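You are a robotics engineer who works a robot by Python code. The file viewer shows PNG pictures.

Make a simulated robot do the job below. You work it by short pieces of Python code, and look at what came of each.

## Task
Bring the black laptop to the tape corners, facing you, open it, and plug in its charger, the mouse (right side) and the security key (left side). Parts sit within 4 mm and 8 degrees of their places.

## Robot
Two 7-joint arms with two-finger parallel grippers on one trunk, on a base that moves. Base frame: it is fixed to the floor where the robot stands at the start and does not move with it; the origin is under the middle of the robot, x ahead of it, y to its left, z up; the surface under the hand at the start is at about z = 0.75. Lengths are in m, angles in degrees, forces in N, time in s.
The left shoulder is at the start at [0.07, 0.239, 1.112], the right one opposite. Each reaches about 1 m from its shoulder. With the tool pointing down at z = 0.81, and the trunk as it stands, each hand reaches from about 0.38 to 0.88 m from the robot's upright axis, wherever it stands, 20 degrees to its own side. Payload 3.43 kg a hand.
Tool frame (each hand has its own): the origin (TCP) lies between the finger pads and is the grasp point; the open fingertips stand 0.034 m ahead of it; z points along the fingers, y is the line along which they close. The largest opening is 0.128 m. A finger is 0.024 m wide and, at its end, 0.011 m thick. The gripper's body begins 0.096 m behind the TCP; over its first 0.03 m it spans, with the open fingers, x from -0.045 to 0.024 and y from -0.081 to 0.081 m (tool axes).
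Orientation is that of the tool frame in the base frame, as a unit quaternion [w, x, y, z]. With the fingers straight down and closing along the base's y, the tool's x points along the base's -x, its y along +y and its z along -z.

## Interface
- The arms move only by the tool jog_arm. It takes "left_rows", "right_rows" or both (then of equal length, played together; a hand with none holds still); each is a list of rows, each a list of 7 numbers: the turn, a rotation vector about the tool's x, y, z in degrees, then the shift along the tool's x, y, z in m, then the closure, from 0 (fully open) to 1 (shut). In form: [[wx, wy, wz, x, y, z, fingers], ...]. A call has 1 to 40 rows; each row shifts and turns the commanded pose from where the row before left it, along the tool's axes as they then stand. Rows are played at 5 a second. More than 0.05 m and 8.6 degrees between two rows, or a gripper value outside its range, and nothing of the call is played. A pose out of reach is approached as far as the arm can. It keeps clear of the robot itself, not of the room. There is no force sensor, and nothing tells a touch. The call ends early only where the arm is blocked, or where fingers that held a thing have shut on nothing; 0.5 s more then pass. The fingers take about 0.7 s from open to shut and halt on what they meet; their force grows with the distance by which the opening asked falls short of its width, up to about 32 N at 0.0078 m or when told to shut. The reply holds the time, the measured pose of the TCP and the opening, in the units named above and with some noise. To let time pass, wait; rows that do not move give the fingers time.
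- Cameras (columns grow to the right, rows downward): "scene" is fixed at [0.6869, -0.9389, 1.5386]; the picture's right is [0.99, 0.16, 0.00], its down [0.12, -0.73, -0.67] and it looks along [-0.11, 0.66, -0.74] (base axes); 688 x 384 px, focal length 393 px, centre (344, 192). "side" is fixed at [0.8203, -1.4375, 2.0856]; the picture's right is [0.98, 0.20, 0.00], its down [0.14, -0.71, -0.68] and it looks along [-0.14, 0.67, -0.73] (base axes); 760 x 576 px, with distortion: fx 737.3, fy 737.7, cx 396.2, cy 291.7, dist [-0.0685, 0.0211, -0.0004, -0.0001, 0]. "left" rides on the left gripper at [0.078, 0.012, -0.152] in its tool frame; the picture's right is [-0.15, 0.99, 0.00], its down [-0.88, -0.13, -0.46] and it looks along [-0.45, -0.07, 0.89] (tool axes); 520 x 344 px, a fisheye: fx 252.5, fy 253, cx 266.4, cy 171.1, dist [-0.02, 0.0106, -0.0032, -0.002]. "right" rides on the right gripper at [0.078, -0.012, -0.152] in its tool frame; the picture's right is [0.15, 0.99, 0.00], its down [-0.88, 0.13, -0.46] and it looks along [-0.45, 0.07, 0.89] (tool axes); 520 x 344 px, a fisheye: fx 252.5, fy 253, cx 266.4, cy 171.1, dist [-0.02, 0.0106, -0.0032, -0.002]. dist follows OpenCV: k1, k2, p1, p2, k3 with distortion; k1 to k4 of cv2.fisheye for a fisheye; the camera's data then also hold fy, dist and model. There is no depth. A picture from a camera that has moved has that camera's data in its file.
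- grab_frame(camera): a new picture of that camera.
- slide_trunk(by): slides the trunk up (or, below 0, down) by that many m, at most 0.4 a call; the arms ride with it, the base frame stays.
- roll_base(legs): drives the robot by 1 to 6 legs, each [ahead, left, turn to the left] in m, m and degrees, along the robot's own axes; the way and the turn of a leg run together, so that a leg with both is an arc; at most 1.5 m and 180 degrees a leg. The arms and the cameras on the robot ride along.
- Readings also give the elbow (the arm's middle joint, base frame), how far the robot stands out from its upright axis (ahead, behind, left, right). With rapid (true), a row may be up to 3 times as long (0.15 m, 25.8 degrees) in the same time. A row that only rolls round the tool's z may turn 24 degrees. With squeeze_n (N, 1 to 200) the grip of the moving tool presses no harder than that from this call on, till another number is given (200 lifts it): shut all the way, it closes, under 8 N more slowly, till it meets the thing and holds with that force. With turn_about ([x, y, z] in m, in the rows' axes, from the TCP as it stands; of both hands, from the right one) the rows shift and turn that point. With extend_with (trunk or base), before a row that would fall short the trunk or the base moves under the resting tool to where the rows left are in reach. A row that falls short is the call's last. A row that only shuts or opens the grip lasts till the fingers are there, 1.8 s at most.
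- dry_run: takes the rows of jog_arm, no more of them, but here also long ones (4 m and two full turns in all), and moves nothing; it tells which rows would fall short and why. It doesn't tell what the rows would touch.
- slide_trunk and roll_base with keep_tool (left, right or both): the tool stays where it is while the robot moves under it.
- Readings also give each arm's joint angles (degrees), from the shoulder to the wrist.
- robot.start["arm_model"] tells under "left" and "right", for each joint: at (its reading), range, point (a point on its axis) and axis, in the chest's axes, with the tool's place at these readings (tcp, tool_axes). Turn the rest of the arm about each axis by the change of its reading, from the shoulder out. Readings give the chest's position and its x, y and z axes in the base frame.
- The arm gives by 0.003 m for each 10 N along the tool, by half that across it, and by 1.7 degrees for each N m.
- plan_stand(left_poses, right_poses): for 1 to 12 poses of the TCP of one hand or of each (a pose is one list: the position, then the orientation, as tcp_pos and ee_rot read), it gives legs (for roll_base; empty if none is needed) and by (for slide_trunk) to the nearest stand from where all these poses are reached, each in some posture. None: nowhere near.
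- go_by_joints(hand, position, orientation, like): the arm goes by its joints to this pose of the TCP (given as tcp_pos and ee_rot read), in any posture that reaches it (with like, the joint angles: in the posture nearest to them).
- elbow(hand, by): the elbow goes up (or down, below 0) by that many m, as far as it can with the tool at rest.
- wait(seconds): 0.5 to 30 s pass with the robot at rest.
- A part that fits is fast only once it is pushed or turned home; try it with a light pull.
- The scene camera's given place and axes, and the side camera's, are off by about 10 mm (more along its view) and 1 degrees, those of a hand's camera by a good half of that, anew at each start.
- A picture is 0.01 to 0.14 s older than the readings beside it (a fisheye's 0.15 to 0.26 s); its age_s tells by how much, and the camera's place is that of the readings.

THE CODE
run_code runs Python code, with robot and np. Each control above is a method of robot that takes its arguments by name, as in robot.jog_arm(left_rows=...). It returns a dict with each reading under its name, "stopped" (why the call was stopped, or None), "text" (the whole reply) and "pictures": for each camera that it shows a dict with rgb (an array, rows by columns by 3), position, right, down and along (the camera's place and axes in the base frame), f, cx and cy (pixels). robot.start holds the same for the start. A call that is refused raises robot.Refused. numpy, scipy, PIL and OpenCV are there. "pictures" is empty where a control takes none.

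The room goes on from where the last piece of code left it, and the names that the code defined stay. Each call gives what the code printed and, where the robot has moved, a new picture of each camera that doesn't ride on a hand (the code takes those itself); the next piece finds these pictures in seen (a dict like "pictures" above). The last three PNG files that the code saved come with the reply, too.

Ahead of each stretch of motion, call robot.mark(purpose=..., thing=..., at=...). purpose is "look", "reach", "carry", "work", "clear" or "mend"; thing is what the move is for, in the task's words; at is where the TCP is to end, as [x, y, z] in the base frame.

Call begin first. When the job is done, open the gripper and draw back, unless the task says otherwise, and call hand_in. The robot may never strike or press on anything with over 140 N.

Request:
begin()

```text
The code runs in /workdir/runs/start0.
time_s: 0.0
left_tcp_pos: [0.5216, -0.0298, 1.0681]
left_ee_rot: [-0.001, 0.0, 1.0, 0.001]
left_opening: 0.1279
left_joint angles: [99.7, 11.0, -71.7, 98.0, -77.3, 108.3, -89.5]
left_elbow: [0.4881, 0.2901, 1.1945]
right_tcp_pos: [0.3451, -0.393, 0.9852]
right_ee_rot: [-0.001, 0.0, 1.0, -0.001]
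right_opening: 0.1282
right_joint angles: [57.2, 75.5, -27.4, 140.8, -70.5, 115.1, -114.7]
right_elbow: [0.1861, -0.6496, 1.0707]
trunk travel left (down, up): [-0.592, 0.348]
robot x, y, heading: [0.0014, -0.0027, -0.0]
stands out: [0.586, 0.299, 0.356, 0.734]
chest position: [0.0047, -0.0032, 1.1122]
chest axes: [[1.0, 0.0, -0.0034], [0.0, 1.0, 0.0018], [0.0034, -0.0018, 1.0]]
at 0 s; pictures: scene, side
```

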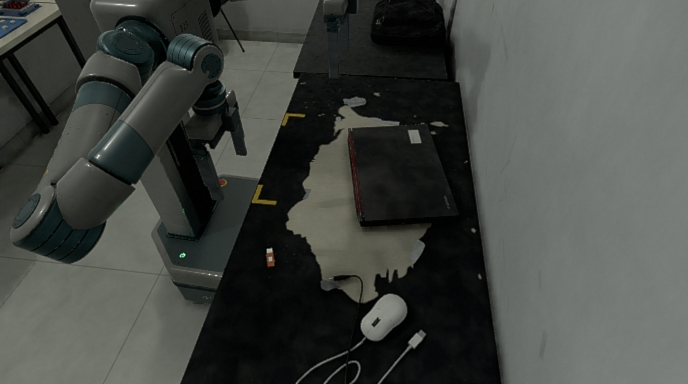

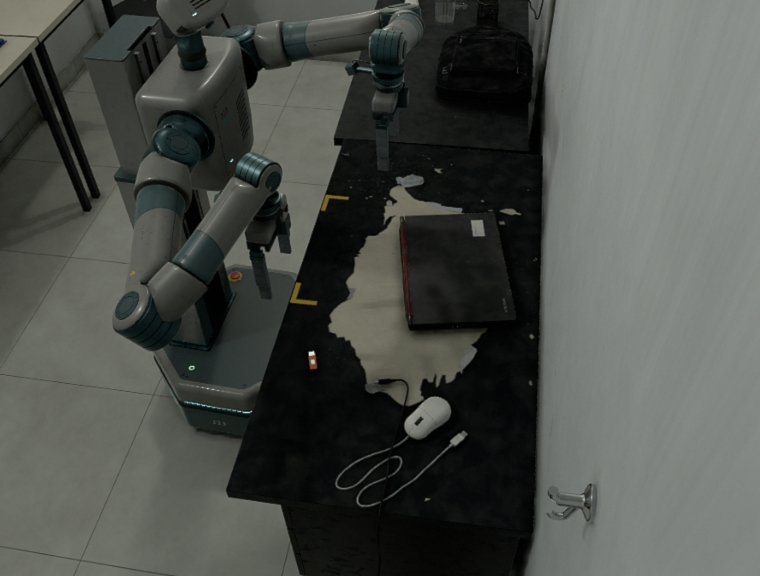

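```python
from PIL import Image
import cv2
print(robot.start.keys())
print({k:v for k,v in robot.start.items() if k not in('pictures','text')})
P=robot.start['pictures']
for k,v in P.items(): print(k,{a:b for a,b in v.items() if a!='rgb'})
def sv(img,name,box=None,s=1,gam=1.0):
    if isinstance(img,dict): img=img['rgb']
    im=np.array(img)
    if box: im=im[box[1]:box[3],box[0]:box[2]]
    if gam!=1: im=(255*(im/255.)**gam).astype(np.uint8)
    im=cv2.resize(im,None,fx=s,fy=s,interpolation=cv2.INTER_CUBIC)
    Image.fromarray(im).save(name+'.png')
def grab(c):
    return robot.grab_frame(camera=c)['pictures'][c]
L=grab('left');R=grab('right')
print({a:b for a,b in L.items() if a!='rgb'})
sv(L,'l',s=2,gam=.7);sv(R,'r',s=2,gam=.7);sv(P['side'],'s',(220,140,560,540),3,.6)
```

```text
dict_keys(['stopped', 'text', 'time_s', 'left_tcp_pos', 'left_ee_rot', 'left_opening', 'left_joint angles', 'left_elbow', 'right_tcp_pos', 'right_ee_rot', 'right_opening', 'right_joint angles', 'right_elbow', 'trunk travel left (down, up)', 'robot x, y, heading', 'stands out', 'chest position', 'chest axes', 'pictures', 'arm_model'])
{'stopped': None, 'time_s': 0.0, 'left_tcp_pos': [0.5216, -0.0298, 1.0681], 'left_ee_rot': [-0.001, 0.0, 1.0, 0.001], 'left_opening': 0.1279, 'left_joint angles': [99.7, 11.0, -71.7, 98.0, -77.3, 108.3, -89.5], 'left_elbow': [0.4881, 0.2901, 1.1945], 'right_tcp_pos': [0.3451, -0.393, 0.9852], 'right_ee_rot': [-0.001, 0.0, 1.0, -0.001], 'right_opening': 0.1282, 'right_joint angles': [57.2, 75.5, -27.4, 140.8, -70.5, 115.1, -114.7], 'right_elbow': [0.1861, -0.6496, 1.0707], 'trunk travel left (down, up)': [-0.592, 0.348], 'robot x, y, heading': [0.0014, -0.0027, -0.0], 'stands out': [0.586, 0.299, 0.356, 0.734], 'chest position': [0.0047, -0.0032, 1.1122], 'chest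 axes': [[1.0, 0.0, -0.0034], [0.0, 1.0, 0.0018], [0.0034, -0.0018, 1.0]], 'arm_model': {'left': {'at': [99.68, 11.01, -71.65, 97.97, -77.33, 108.3, -89.45], 'range': [[-66.0, 170.0], [-23.0, 147.0], [-147.0, 147.0], [2.0, 144.0], [-164.0, 164.0], [-115.0, 115.0], [-172.0, 172.0]], 'point': [[0.0662, 0.1653, 0.0003], [0.0662, 0.2414, 0.0002], [0.1905, 0.266, 0.0218], [0.4845, 0.2929, 0.0833], [0.5152, 0.1927, 0.1244], [0.5127, -0.0244, 0.1968], [0.5131, -0.0246, 0.1418]], 'axis': [[0.0, -1.0, 0.0018], [-0.1715, 0.0017, 0.9852], [-0.9671, -0.1912, -0.168], [0.222, -0.3106, -0.9242], [0.0107, 0.9486, -0.3163], [0.9999, -0.0093, 0.006], [-0.006, 0.0025, 1.0]], 'slides': [False, False, False, False, False, False, False], 'tcp': [0.5142, -0.025, -0.0392], 'tool_axes': [[-1.0, -0.0002, -0.006], [-0.0002, 1.0, -0.0025], [0.006, -0.0025, -1.0]]}, 'right': {'at': [57.17, 75.48, -27.39, 140.81, -70.47, 115.09, -114.69], 'range': [[-66.0, 170.0], [-23.0, 147.0], [-147.0, 147.0], [2.0, 144.0], [-164.0, 164.0], [-115.0, 115.0], [-172.0, 172.0]], 'point': [[0.0662, -0.1613, 0.0009], [0.0662, -0.2375, 0.001], [0.0933, -0.3619, -0.0161], [0.1845, -0.6485, -0.0396], [0.2509, -0.5768, 0.0162], [0.3369, -0.3882, 0.1132], [0.3373, -0.3883, 0.0582]], 'axis': [[0.0, -1.0, 0.0018], [-0.5392, -0.0015, -0.8422], [0.2111, -0.9683, -0.1334], [-0.4758, -0.221, 0.8513], [0.3759, 0.824, 0.424], [-0.9085, 0.4178, -0.0066], [0.0059, -0.0028, -1.0]], 'slides': [False, False, False, False, False, False, False], 'tcp': [0.3383, -0.3889, -0.1228], 'tool_axes': [[-1.0, 0.0001, -0.0059], [0.0001, 1.0, -0.0028], [0.0059, -0.0028, -1.0]]}}}
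scene {'position': array([ 0.6869, -0.9389,  1.5386]), 'right': array([0.9865, 0.1637, 0.    ]), 'down': array([ 0.1212, -0.7303, -0.6723]), 'along': array([-0.1101,  0.6632, -0.7403]), 'f': 392.8, 'cx': 344.0, 'cy': 192.0, 'age_s': 0.028}
right {'position': array([ 0.2688, -0.4034,  1.1368]), 'right': array([-0.1473,  0.9891,  0.001 ]), 'down': array([0.881 , 0.1308, 0.4548]), 'along': array([ 0.4497,  0.0678, -0.8906]), 'f': 252.5, 'cx': 266.4, 'cy': 171.1, 'fy': 253.0, 'dist': array([-0.02  ,  0.0106, -0.0032, -0.002 ]), 'model': 'fisheye', 'age_s': 0.226}
left {'position': array([ 0.4443, -0.0179,  1.2215]), 'right': array([1.478e-01, 9.891e-01, 4.000e-04]), 'down': array([ 0.881 , -0.1318,  0.4544]), 'along': array([ 0.4494, -0.0669, -0.8908]), 'f': 252.5, 'cx': 266.4, 'cy': 171.1, 'fy': 253.0, 'dist': array([-0.02  ,  0.0106, -0.0032, -0.002 ]), 'model': 'fisheye', 'age_s': 0.196}
side {'position': array([ 0.8203, -1.4375,  2.0856]), 'right': array([0.98  , 0.1988, 0.    ]), 'down': array([ 0.145 , -0.7147, -0.6843]), 'along': array([-0.1361,  0.6706, -0.7292]), 'f': 737.3, 'cx': 396.2, 'cy': 291.7, 'fy': 737.7, 'dist': array([-0.0685,  0.0211, -0.0004, -0.0001,  0.    ]), 'model': 'radial', 'age_s': 0.037}
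{'position': array([ 0.4443, -0.0179,  1.2215]), 'right': array([1.478e-01, 9.891e-01, 4.000e-04]), 'down': array([ 0.881 , -0.1318,  0.4544]), 'along': array([ 0.4494, -0.0669, -0.8908]), 'f': 252.5, 'cx': 266.4, 'cy': 171.1, 'fy': 253.0, 'dist': array([-0.02  ,  0.0106, -0.0032, -0.002 ]), 'model': 'fisheye', 'age_s': 0.196}
at 0 s; pictures: l.png, r.png, s.png
```

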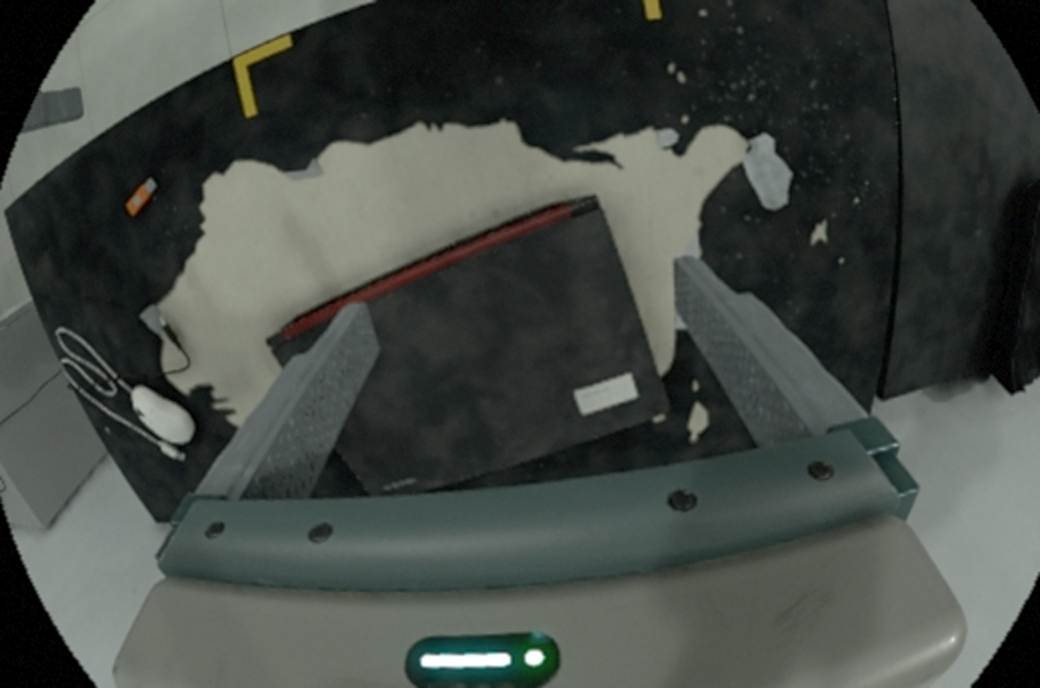

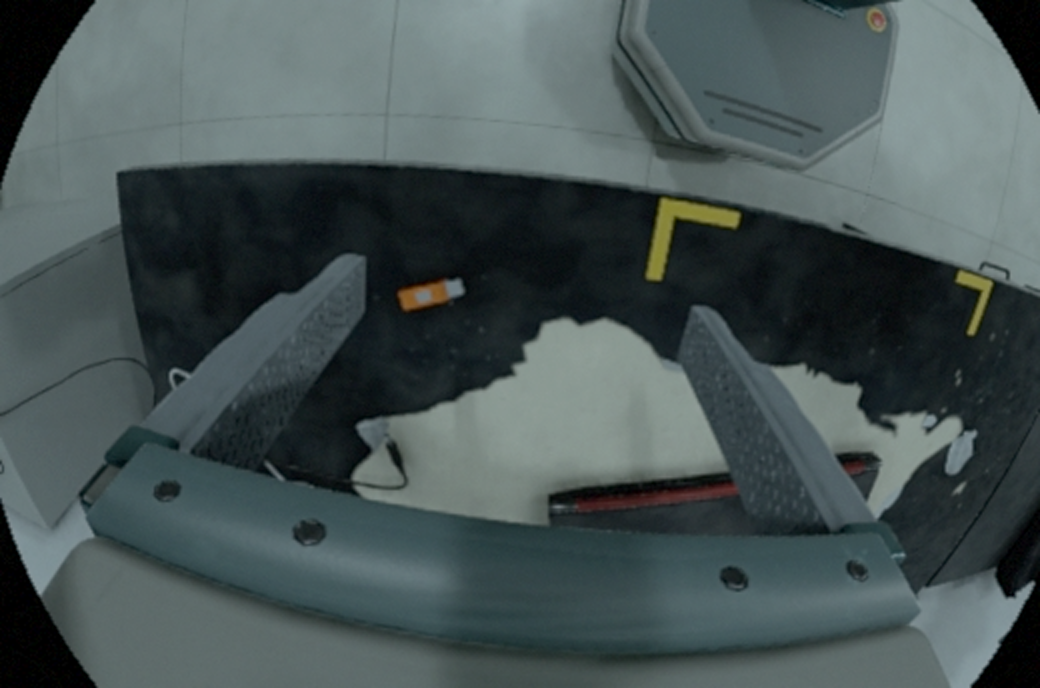

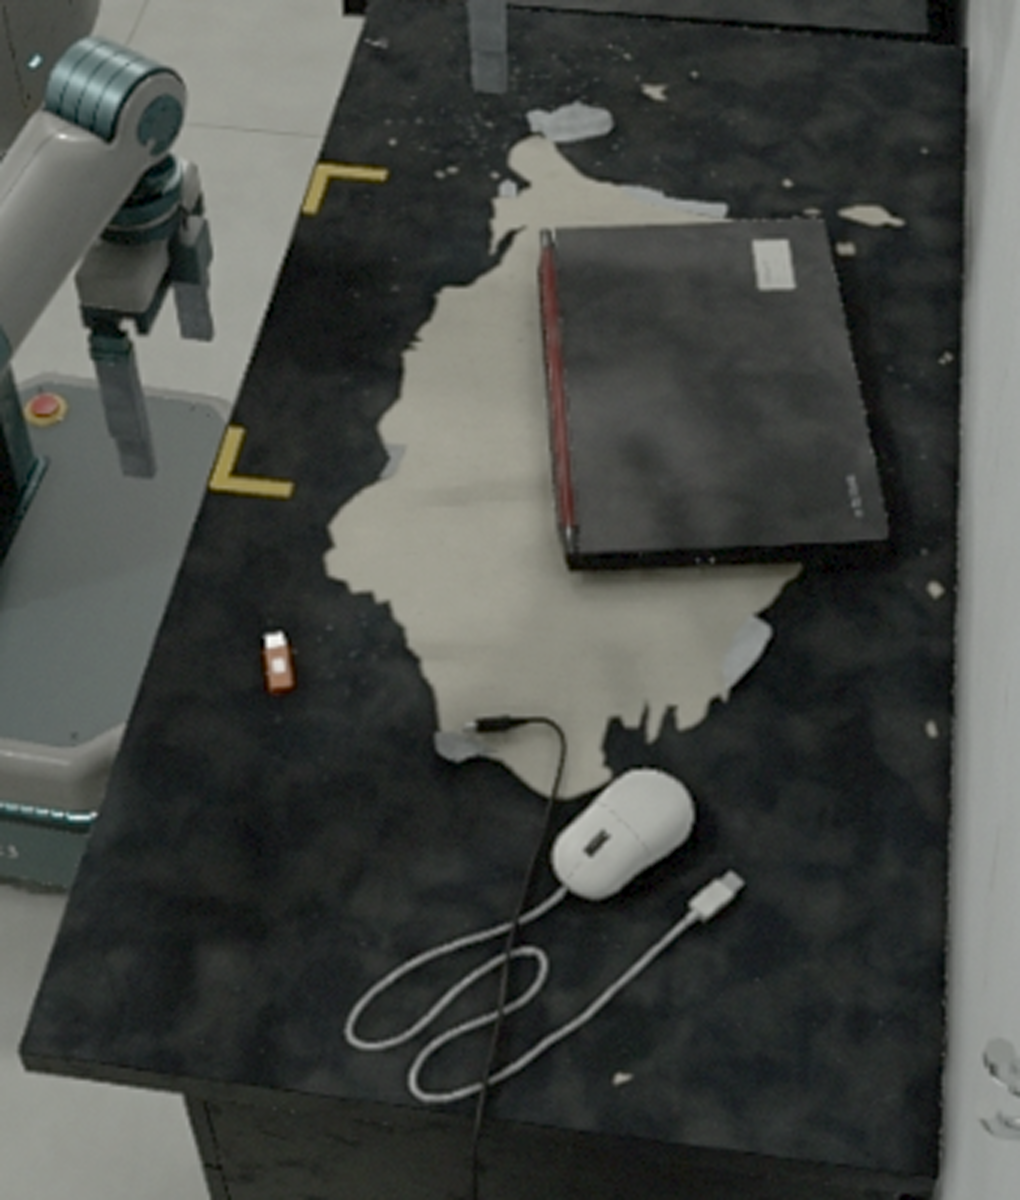

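```python
from scipy.spatial.transform import Rotation as Rot
from scipy.optimize import least_squares
np.set_printoptions(precision=4,suppress=True,linewidth=160)
def Kmat(c): return np.array([[c['f'],0,c['cx']],[0,c.get('fy',c['f']),c['cy']],[0,0,1.]])
def Rc(c): return np.stack([c['right'],c['down'],c['along']],1)
def rayc(c,uv):
    uv=np.array(uv,float).reshape(-1,1,2);m=c.get('model')
    if m=='fisheye': n=cv2.fisheye.undistortPoints(uv,Kmat(c),np.array(c['dist'],float))
    elif m=='radial': n=cv2.undistortPoints(uv,Kmat(c),np.array(c['dist'],float))
    else: n=cv2.undistortPoints(uv,Kmat(c),None)
    n=n.reshape(-1,2);d=np.c_[n,np.ones(len(n))]
    return d/np.linalg.norm(d,axis=1)[:,None]
def ray(c,uv): return rayc(c,uv)@Rc(c).T
def onz(c,uv,z):
    d=ray(c,uv);t=(z-c['position'][2])/d[:,2]
    return (c['position']+d*t[:,None]).squeeze()
def proj(c,X):
    X=np.array(X,float).reshape(-1,3);Y=(X-c['position'])@Rc(c);m=c.get('model')
    if m=='fisheye':
        r=np.hypot(Y[:,0],Y[:,1])+1e-12;th=np.arctan2(r,Y[:,2]);k=c['dist']
        td=th*(1+k[0]*th**2+k[1]*th**4+k[2]*th**6+k[3]*th**8);x=Y[:,0]/r*td;y=Y[:,1]/r*td
    else:
        x=Y[:,0]/Y[:,2];y=Y[:,1]/Y[:,2]
        if m=='radial':
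            k=c['dist'];r2=x*x+y*y;g=1+k[0]*r2+k[1]*r2**2+k[4]*r2**3
            x,y=x*g+2*k[2]*x*y+k[3]*(r2+2*x*x),y*g+k[2]*(r2+2*y*y)+2*k[3]*x*y
    return np.c_[x*c['f']+c['cx'],y*c.get('fy',c['f'])+c['cy']].squeeze()
def tri(obs):
    A=np.zeros((3,3));b=np.zeros(3)
    for c,uv in obs:
        d=ray(c,uv)[0];M=np.eye(3)-np.outer(d,d);A+=M;b+=M@c['position']
    X=np.linalg.solve(A,b)
    return X,[np.round(proj(c,X)-uv,1) for c,uv in obs]
def avg(cam,n=8):
    fs=[grab(cam) for i in range(n)]
    c=dict(fs[-1]);c['rgb']=np.mean([f['rgb'].astype(np.float32) for f in fs],0)
    for k in('position','right','down','along'): c[k]=np.mean([f[k] for f in fs],0)
    return c
def sv(img,name,box=None,s=1,gam=1.0,grid=0,pts=None,gain=1):
    if isinstance(img,dict): img=img['rgb']
    im=np.array(img,np.float32)
    if box is None: box=(0,0,im.shape[1],im.shape[0])
    im=im[box[1]:box[3],box[0]:box[2]]
    im=cv2.resize(im,None,fx=s,fy=s,interpolation=cv2.INTER_CUBIC)
    im=np.ascontiguousarray((255*np.clip(gain*im/255.,0,1)**gam).astype(np.uint8))
    if grid:
        for u in range(-(-box[0]//grid)*grid,box[2],grid):
            x=int((u-box[0]+.5)*s);cv2.line(im,(x,0),(x,8),(0,255,255),1);cv2.putText(im,str(u),(x+2,18),0,.4,(0,255,255))
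            for v in range(-(-box[1]//grid)*grid,box[3],grid):
                cv2.circle(im,(x,int((v-box[1]+.5)*s)),1,(0,255,255),-1)
        for v in range(-(-box[1]//grid)*grid,box[3],grid):
            y=int((v-box[1]+.5)*s);cv2.line(im,(0,y),(8,y),(0,255,255),1);cv2.putText(im,str(v),(10,y+4),0,.4,(0,255,255))
    if pts is not None:
        for p in np.array(pts).reshape(-1,2):
            cv2.drawMarker(im,(int((p[0]-box[0]+.5)*s),int((p[1]-box[1]+.5)*s)),(255,0,255),cv2.MARKER_CROSS,9,1)
    if name: Image.fromarray(im).save(name+'.png')
    return im
def ortho(c,z,xr,yr,res=.001,gam=.6):
    xs=np.arange(xr[1],xr[0],-res);ys=np.arange(yr[1],yr[0],-res)
    X,Y=np.meshgrid(xs,ys,indexing='ij')
    uv=proj(c,np.c_[X.ravel(),Y.ravel(),np.full(X.size,z)]).reshape(X.shape+(2,)).astype(np.float32)
    im=cv2.remap(np.array(c['rgb'],np.float32),uv[...,0],uv[...,1],cv2.INTER_CUBIC)
    return (255*np.clip(im/255,0,1)**gam).astype(np.uint8)
C0={k:avg(k) for k in('scene','side','left','right')}
sv(C0['side'],'s',(270,180,540,420),4,.6,20)
sv(C0['scene'],'l',(240,90,480,370),4,.6,20)
sv(C0['side'],'r',(390,280,530,350),8,.45,10)
print(robot.grab_frame(camera='left')['text'])
```

```text
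taken
at 0 s; pictures: s.png, l.png, r.png
```

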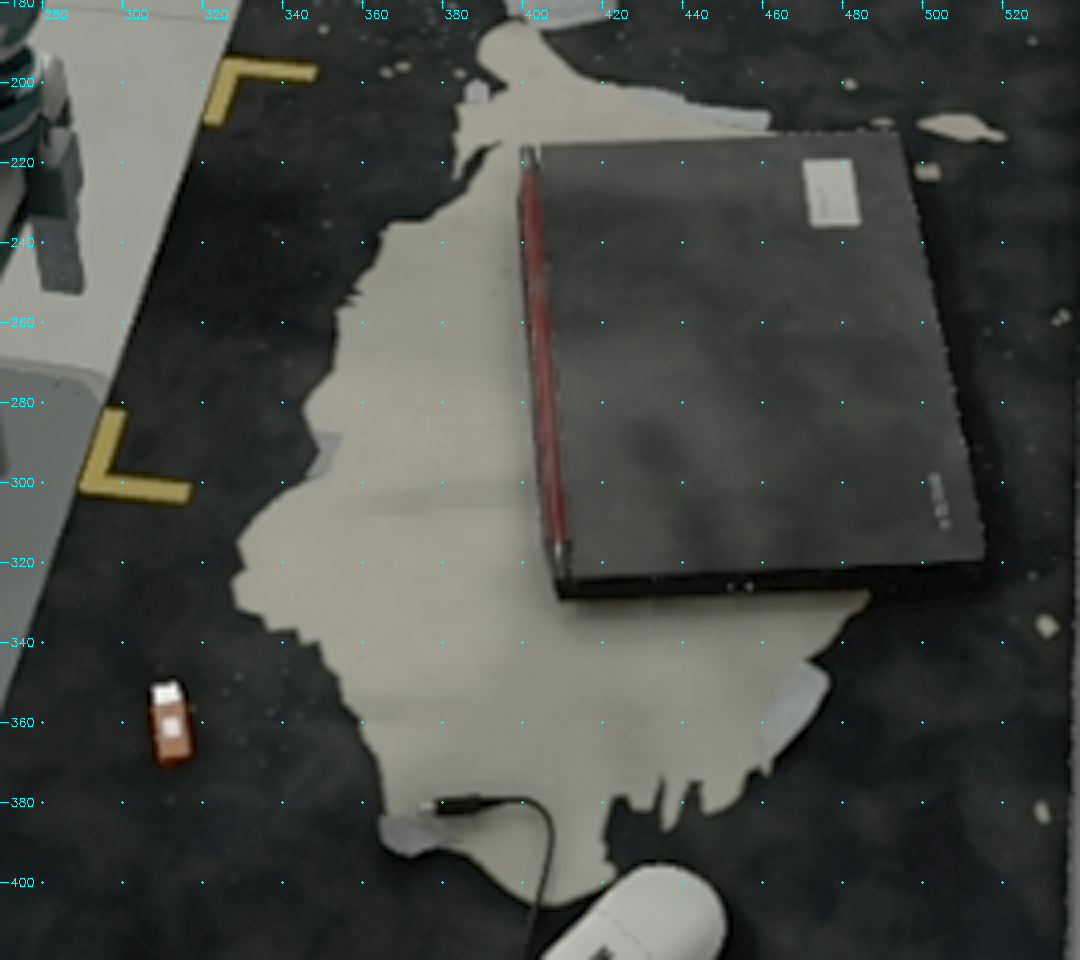

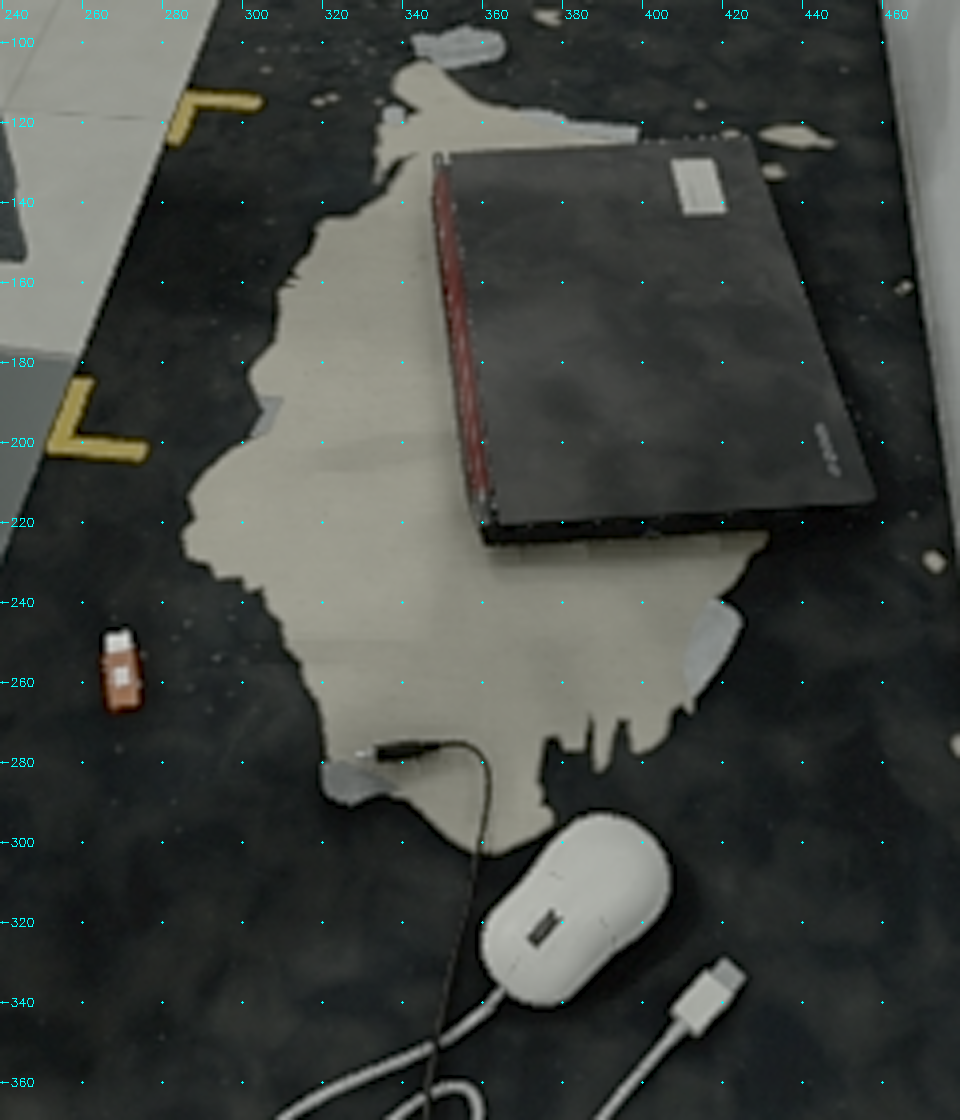

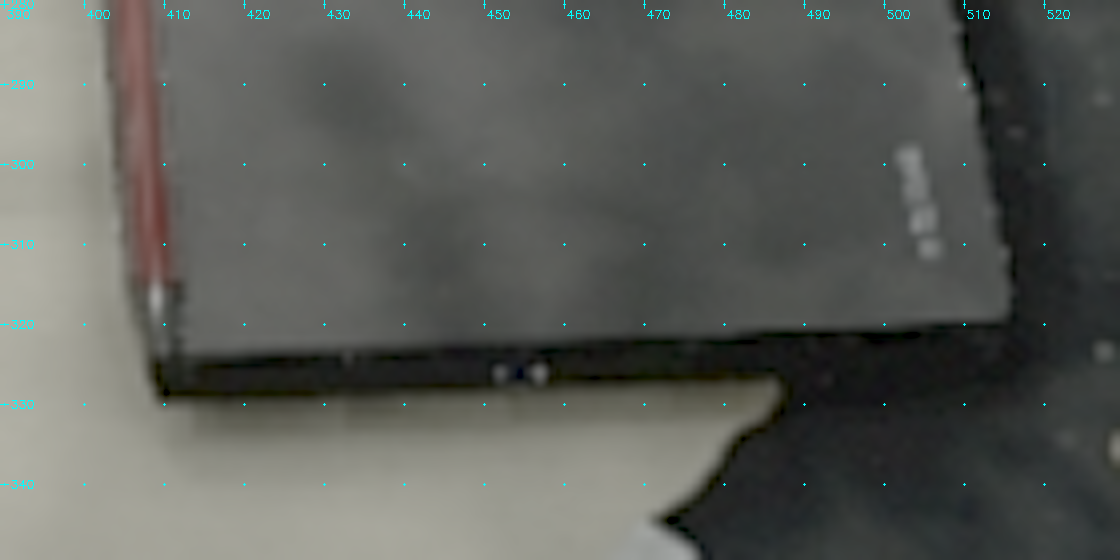

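```python
xr=(.28,.92);yr=(-.8,.35)
O={k:ortho(C0[k],.75,xr,yr) for k in C0}
Image.fromarray(np.vstack([O['scene'],O['side']])).save('s.png')
Image.fromarray(np.vstack([O['left'],O['right']])).save('l.png')
```

```text
at 0 s; pictures: s.png, l.png
```

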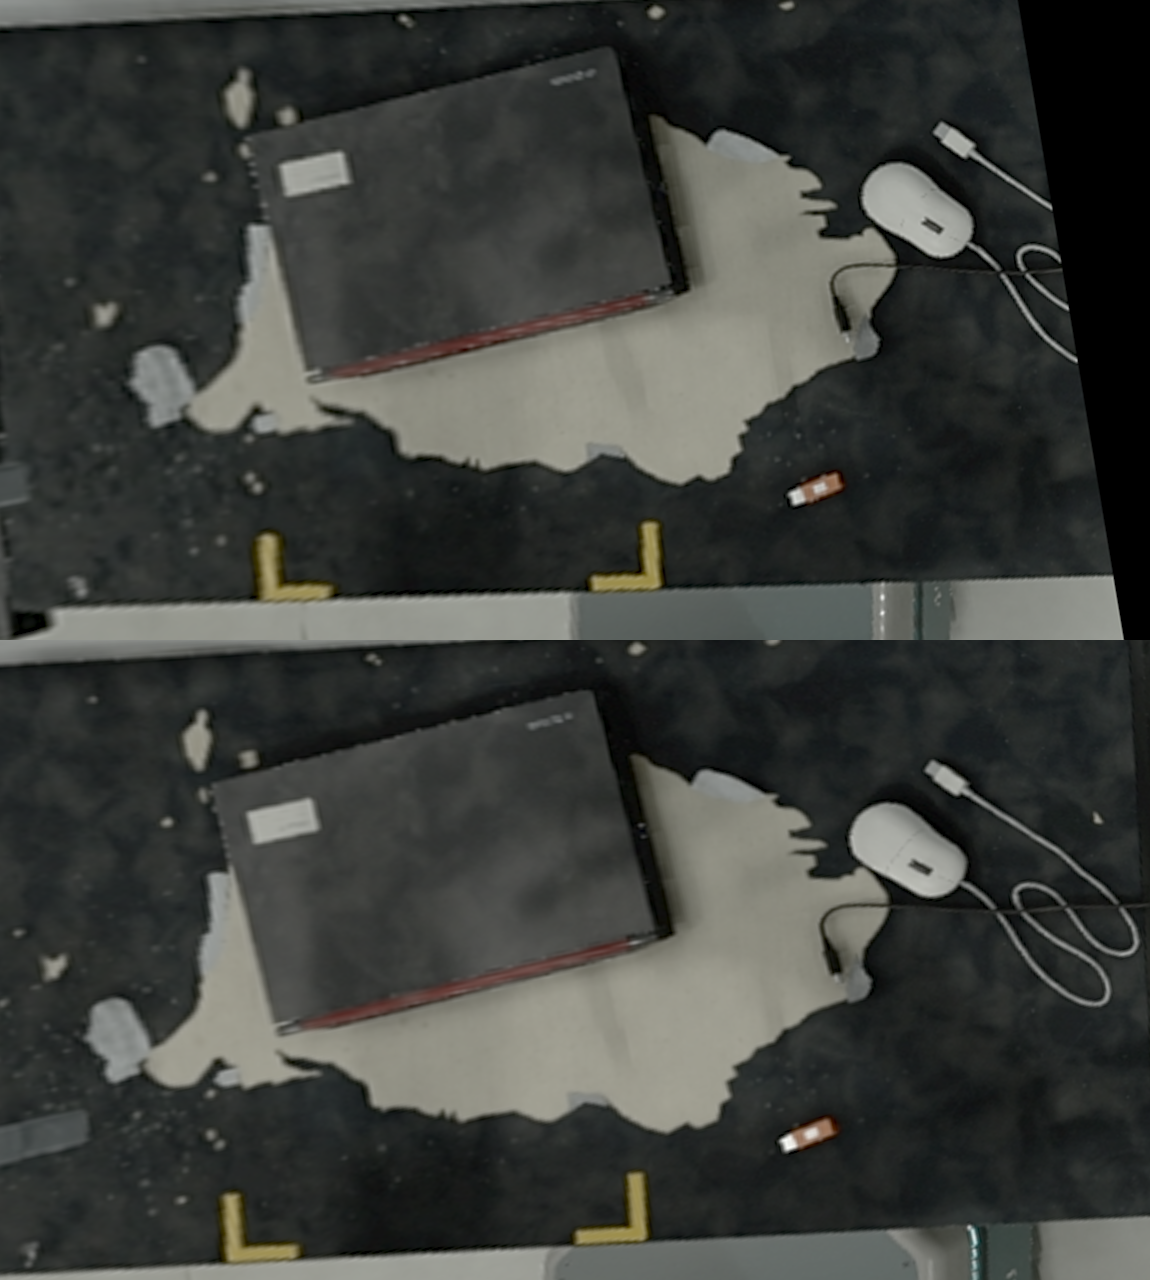

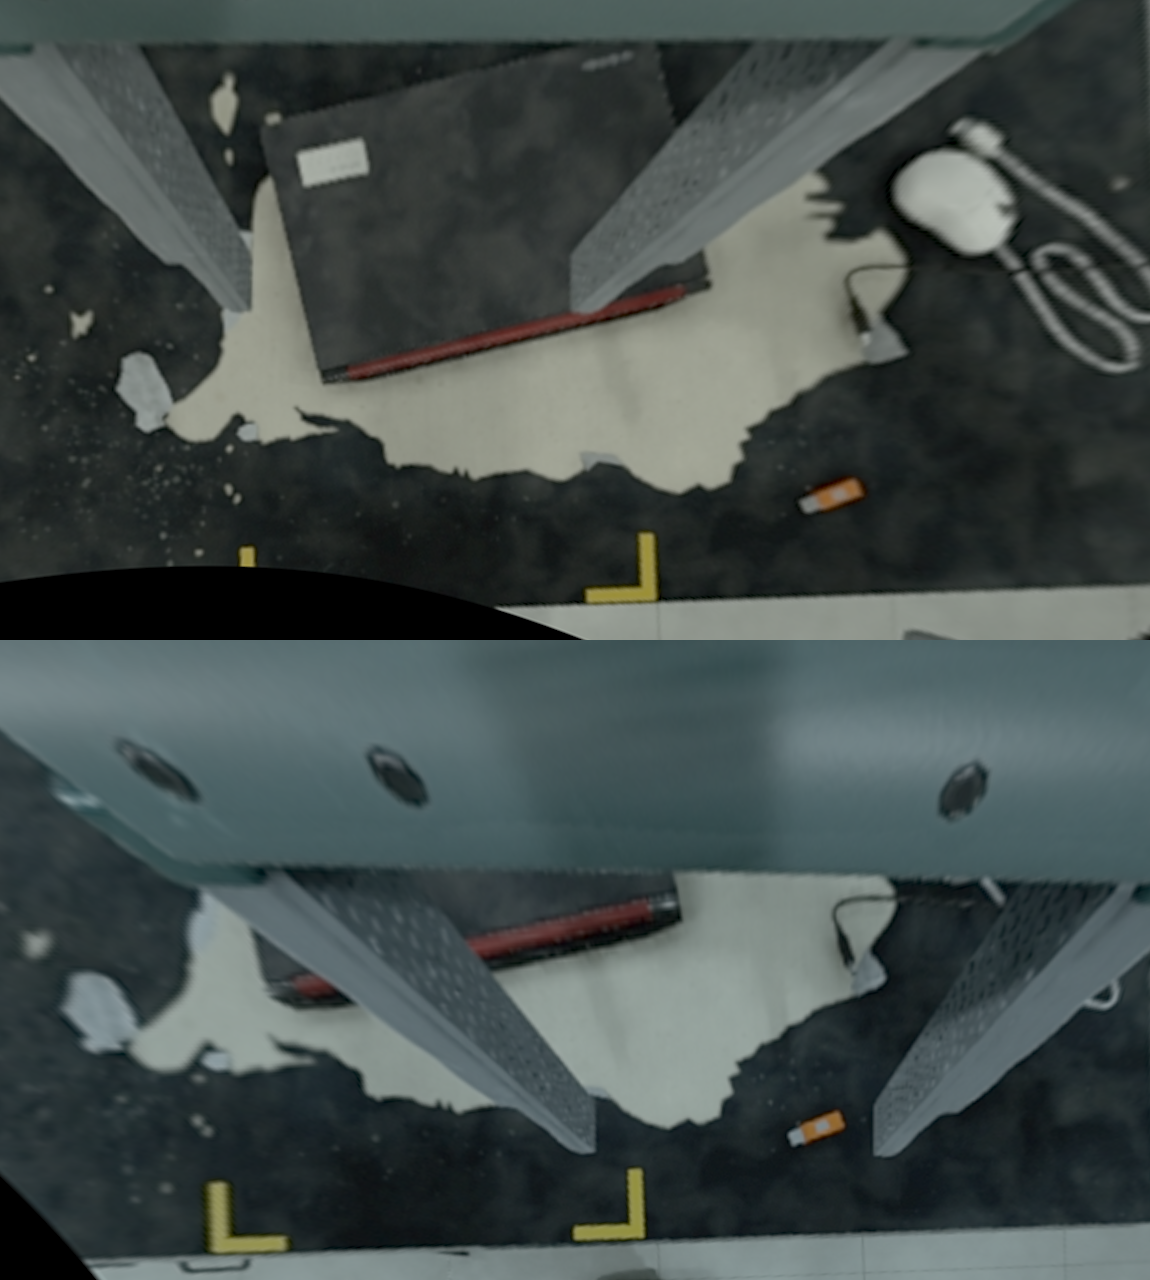

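```python
def o2uv(k,p): return proj(C0[k],[xr[1]-p[1]*.001,yr[1]-p[0]*.001,.75])
F=[dict(scene=(645,576),side=(631,590),left=(641,588),right=(629,585)),
dict(scene=(279,586),side=(243,606),right=(231,596)),
dict(scene=(268,533),side=(232,553),left=(247,547),right=(218,542)),
dict(scene=(104,315),side=(54,327),left=(81,323),right=(36,303)),
dict(scene=(240,101),side=(198,103),left=(224,104)),
dict(scene=(264,423),side=(227,437),left=(247,432),right=(216,419)),
dict(scene=(681,485),side=(667,493),left=(679,493),right=(668,488)),
dict(scene=(836,205),side=(826,205),left=(843,202)),
dict(scene=(897,260),side=(889,261),left=(908,262),right=(895,258)),
dict(side=(1098,178),left=(1120,183)),
dict(scene=(656,12),side=(637,9)),
]
def adj(c,p):
    # p: rot (cam frame, rad), trans (cam frame)
    c=dict(c);R0=Rc(c);U,_,Vt=np.linalg.svd(R0);R0=U@Vt
    R1=R0@Rot.from_rotvec(p[:3]).as_matrix()
    c['position']=c['position']+R0@p[3:6];c['right'],c['down'],c['along']=R1.T
    return c
names=['scene','side','left','right']
sig={'scene':np.r_[[.012]*3,.008,.008,.015],'side':np.r_[[.012]*3,.008,.008,.015],'left':np.r_[[.007]*3,.004,.004,.007],'right':np.r_[[.007]*3,.004,.004,.007]}
obs=[{k:o2uv(k,v) for k,v in f.items()} for f in F]
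def ba(obs,s=.5):
    X0=np.array([onz(C0[list(o)[0]],o[list(o)[0]],.75)[:2] for o in obs])
    def res(x):
        z=x[24];X=np.c_[x[25:].reshape(-1,2),np.full(len(obs),z)];r=[]
        for i,k in enumerate(names):
            p=x[6*i:6*i+6];c=adj(C0[k],p);r.append(p/sig[k])
            idx=[j for j,o in enumerate(obs) if k in o]
            r.append(((proj(c,X[idx])-np.array([obs[j][k] for j in idx]))/s).ravel())
        return np.concatenate(r)
    so=least_squares(res,np.r_[np.zeros(24),.75,X0.ravel()],x_scale=.01,loss='soft_l1')
    return so
so=ba(obs);x=so.x;print(x[:24].reshape(4,6),x[24],so.cost,np.sqrt(np.diag(np.linalg.inv(so.jac.T@so.jac)))[24:29])
CAL={k:x[6*i:6*i+6] for i,k in enumerate(names)};ZT=x[24]
sv(C0['left'],'l',(60,100,480,280),3,.7,20);sv(C0['right'],'r',(30,100,460,300),3,.7,20)
a=sv(C0['side'],None,(230,190,310,310),6,.6,10);b=sv(C0['side'],None,(350,70,430,190),6,.6,10)
c=sv(C0['scene'],None,(180,90,260,210),6,.6,10);d=sv(C0['scene'],None,(300,0,380,120),6,.6,10)
Image.fromarray(np.vstack([np.hstack([a,b]),np.hstack([c,d])])).save('s.png')
```

```text
[[ 0.0145 -0.0055  0.0017  0.0015  0.0051 -0.0177]
 [-0.0039 -0.0003  0.0108 -0.0005 -0.0023  0.0085]
 [ 0.0016  0.0114  0.003  -0.0006  0.0016 -0.0042]
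 [ 0.0043 -0.0107 -0.0099  0.0015 -0.0015  0.0037]] 0.7531157101597215 11.516271037533077 [0.0062 0.0039 0.0032 0.0047 0.0049]
at 0 s; pictures: l.png, r.png, s.png
```

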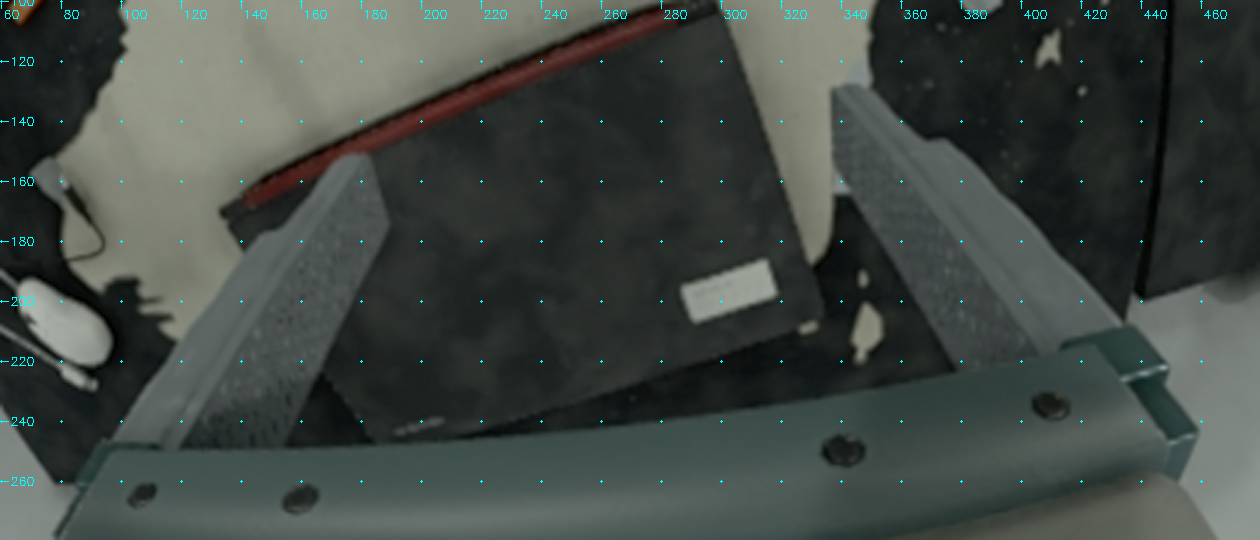

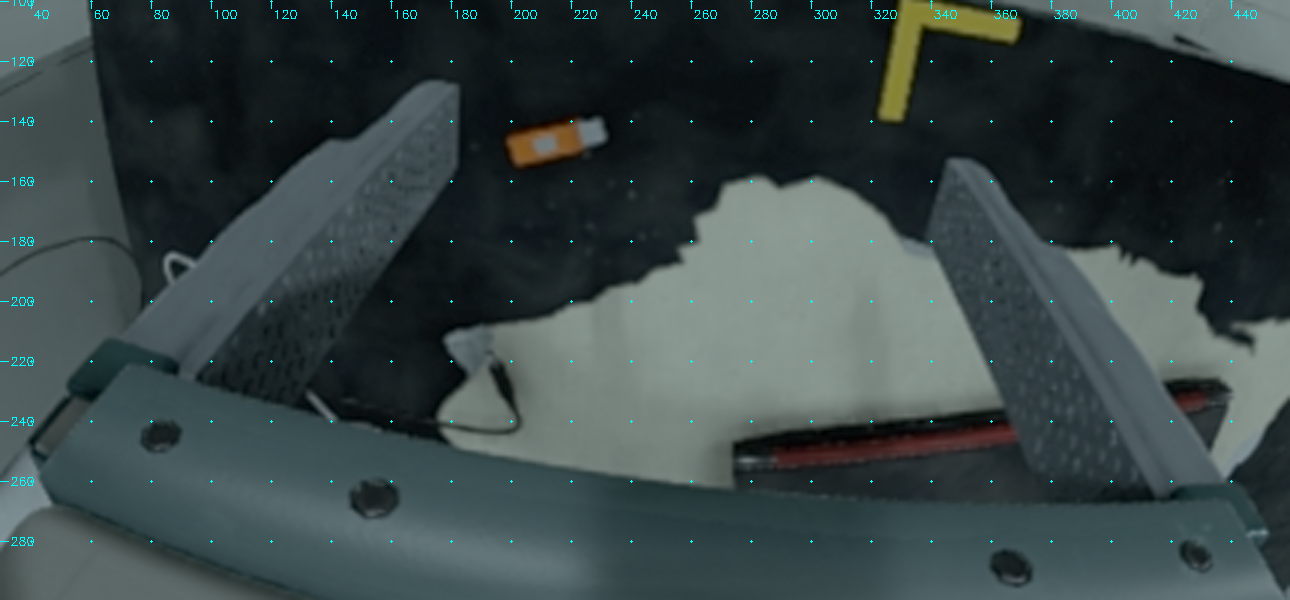

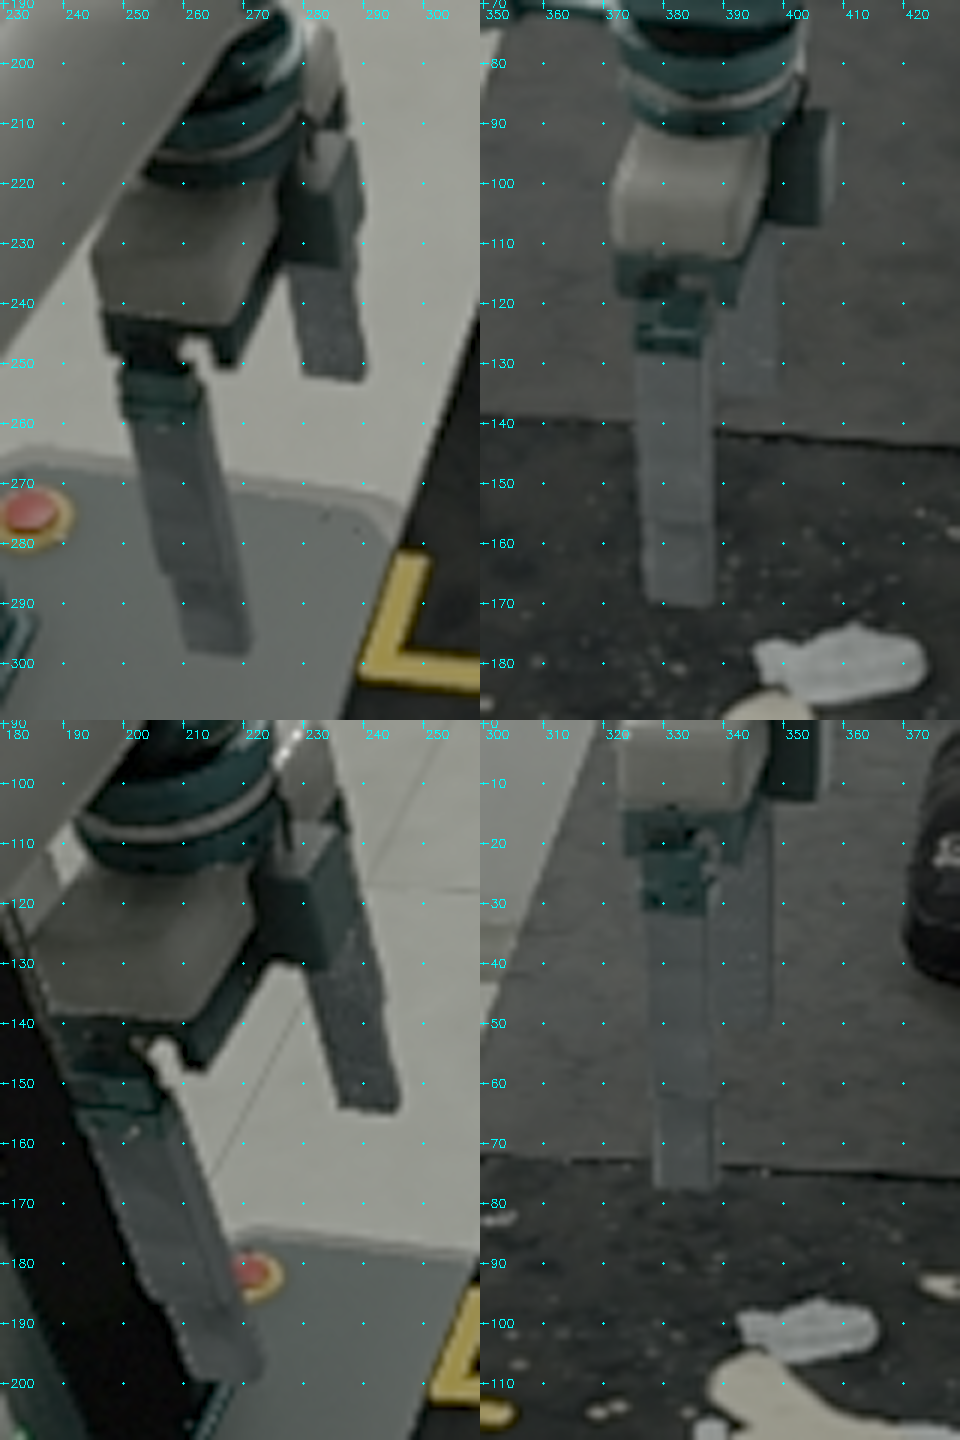

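```python
def Q2R(q): return Rot.from_quat([q[1],q[2],q[3],q[0]]).as_matrix()
def R2Q(R):
    q=Rot.from_matrix(R).as_quat();return [q[3],q[0],q[1],q[2]]
ST=robot.start
def pose(h,s=None):
    s=s or ST
    return np.array(s[h+'_tcp_pos']),Q2R(s[h+'_ee_rot'])
def T(h,p,s=None):
    t,R=pose(h,s);return t+R@np.array(p)
known=[('side',T('right',[0,.064,.034]),(285.2,252.6)),('scene',T('right',[0,.064,.034]),(241,154.6)),
('side',T('right',[0,-.074,.034]),(266,298.5)),('scene',T('right',[0,-.074,.034]),(217.5,199.4)),
('side',T('left',[0,-.074,.034]),(382.8,170.3)),('scene',T('left',[0,-.074,.034]),(333.8,77.6)),
('left',T('left',[.012,-.064,.034]),(183,151)),('left',T('left',[-.012,-.064,.034]),(189.5,174.5)),('left',T('left',[.012,.064,.034]),(337,128.7)),('left',T('left',[-.012,.064,.034]),(337.3,154)),
('right',T('right',[.012,-.064,.034]),(182.7,128)),('right',T('right',[-.012,-.064,.034]),(182.5,154)),('right',T('right',[.012,.064,.034]),(345.5,152.3)),('right',T('right',[-.012,.064,.034]),(339,176))]
for k,X,uv in known: print(k,proj(C0[k],X)-uv,proj(adj(C0[k],CAL[k]),X)-uv)
CC={k:adj(C0[k],CAL[k]) for k in names}
O={k:ortho(CC[k],ZT,xr,yr) for k in C0}
G={k:cv2.cvtColor(O[k],cv2.COLOR_RGB2GRAY).astype(np.float32) for k in O}
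def match(Ga,Gb,p,w=18,s=8):
    x,y=int(p[0]),int(p[1])
    if min(x,y)<w+s or x+w+s>=Ga.shape[1] or y+w+s>=Ga.shape[0]: return None,0
    r=cv2.matchTemplate(Gb[y-w-s:y+w+s+1,x-w-s:x+w+s+1],Ga[y-w:y+w+1,x-w:x+w+1],cv2.TM_CCOEFF_NORMED)
    j,i=np.unravel_index(r.argmax(),r.shape)
    if min(i,j)==0 or max(i,j)==2*s: return None,0
    f=lambda a,b,c:(a-c)/(2*(a-2*b+c)-1e-9)
    return np.array([x+i-s+f(*r[j,i-1:i+2]),y+j-s+f(*r[j-1:j+2,i])]),r.max()
Image.fromarray(np.vstack([O['side'],O['left']])).save('s.png')
```

```text
side [0.5343 0.9225] [0.0498 0.1352]
scene [-3.3364 -3.7149] [0.4867 0.8468]
side [ 0.0607 -0.2775] [-0.0395 -0.5532]
scene [-3.5563 -3.0003] [0.9258 0.312 ]
side [1.4444 1.5635] [ 0.5842 -0.7877]
scene [-0.7733 -6.342 ] [0.8128 0.0371]
left [ 4.4257 -1.349 ] [ 3.7683 -2.2237]
left [5.3727 0.519 ] [ 4.5277 -0.7463]
left [ 6.1088 -0.9422] [ 2.2897 -1.7581]
left [6.6098 1.055 ] [ 2.898  -0.3056]
right [ 4.3364 -0.9807] [4.1611 0.5258]
right [3.8522 0.5772] [3.5883 2.4495]
right [-1.1422 -3.3922] [ 1.3959 -0.1074]
right [-2.1101 -1.4177] [0.0288 2.2329]
at 0 s; pictures: s.png
```

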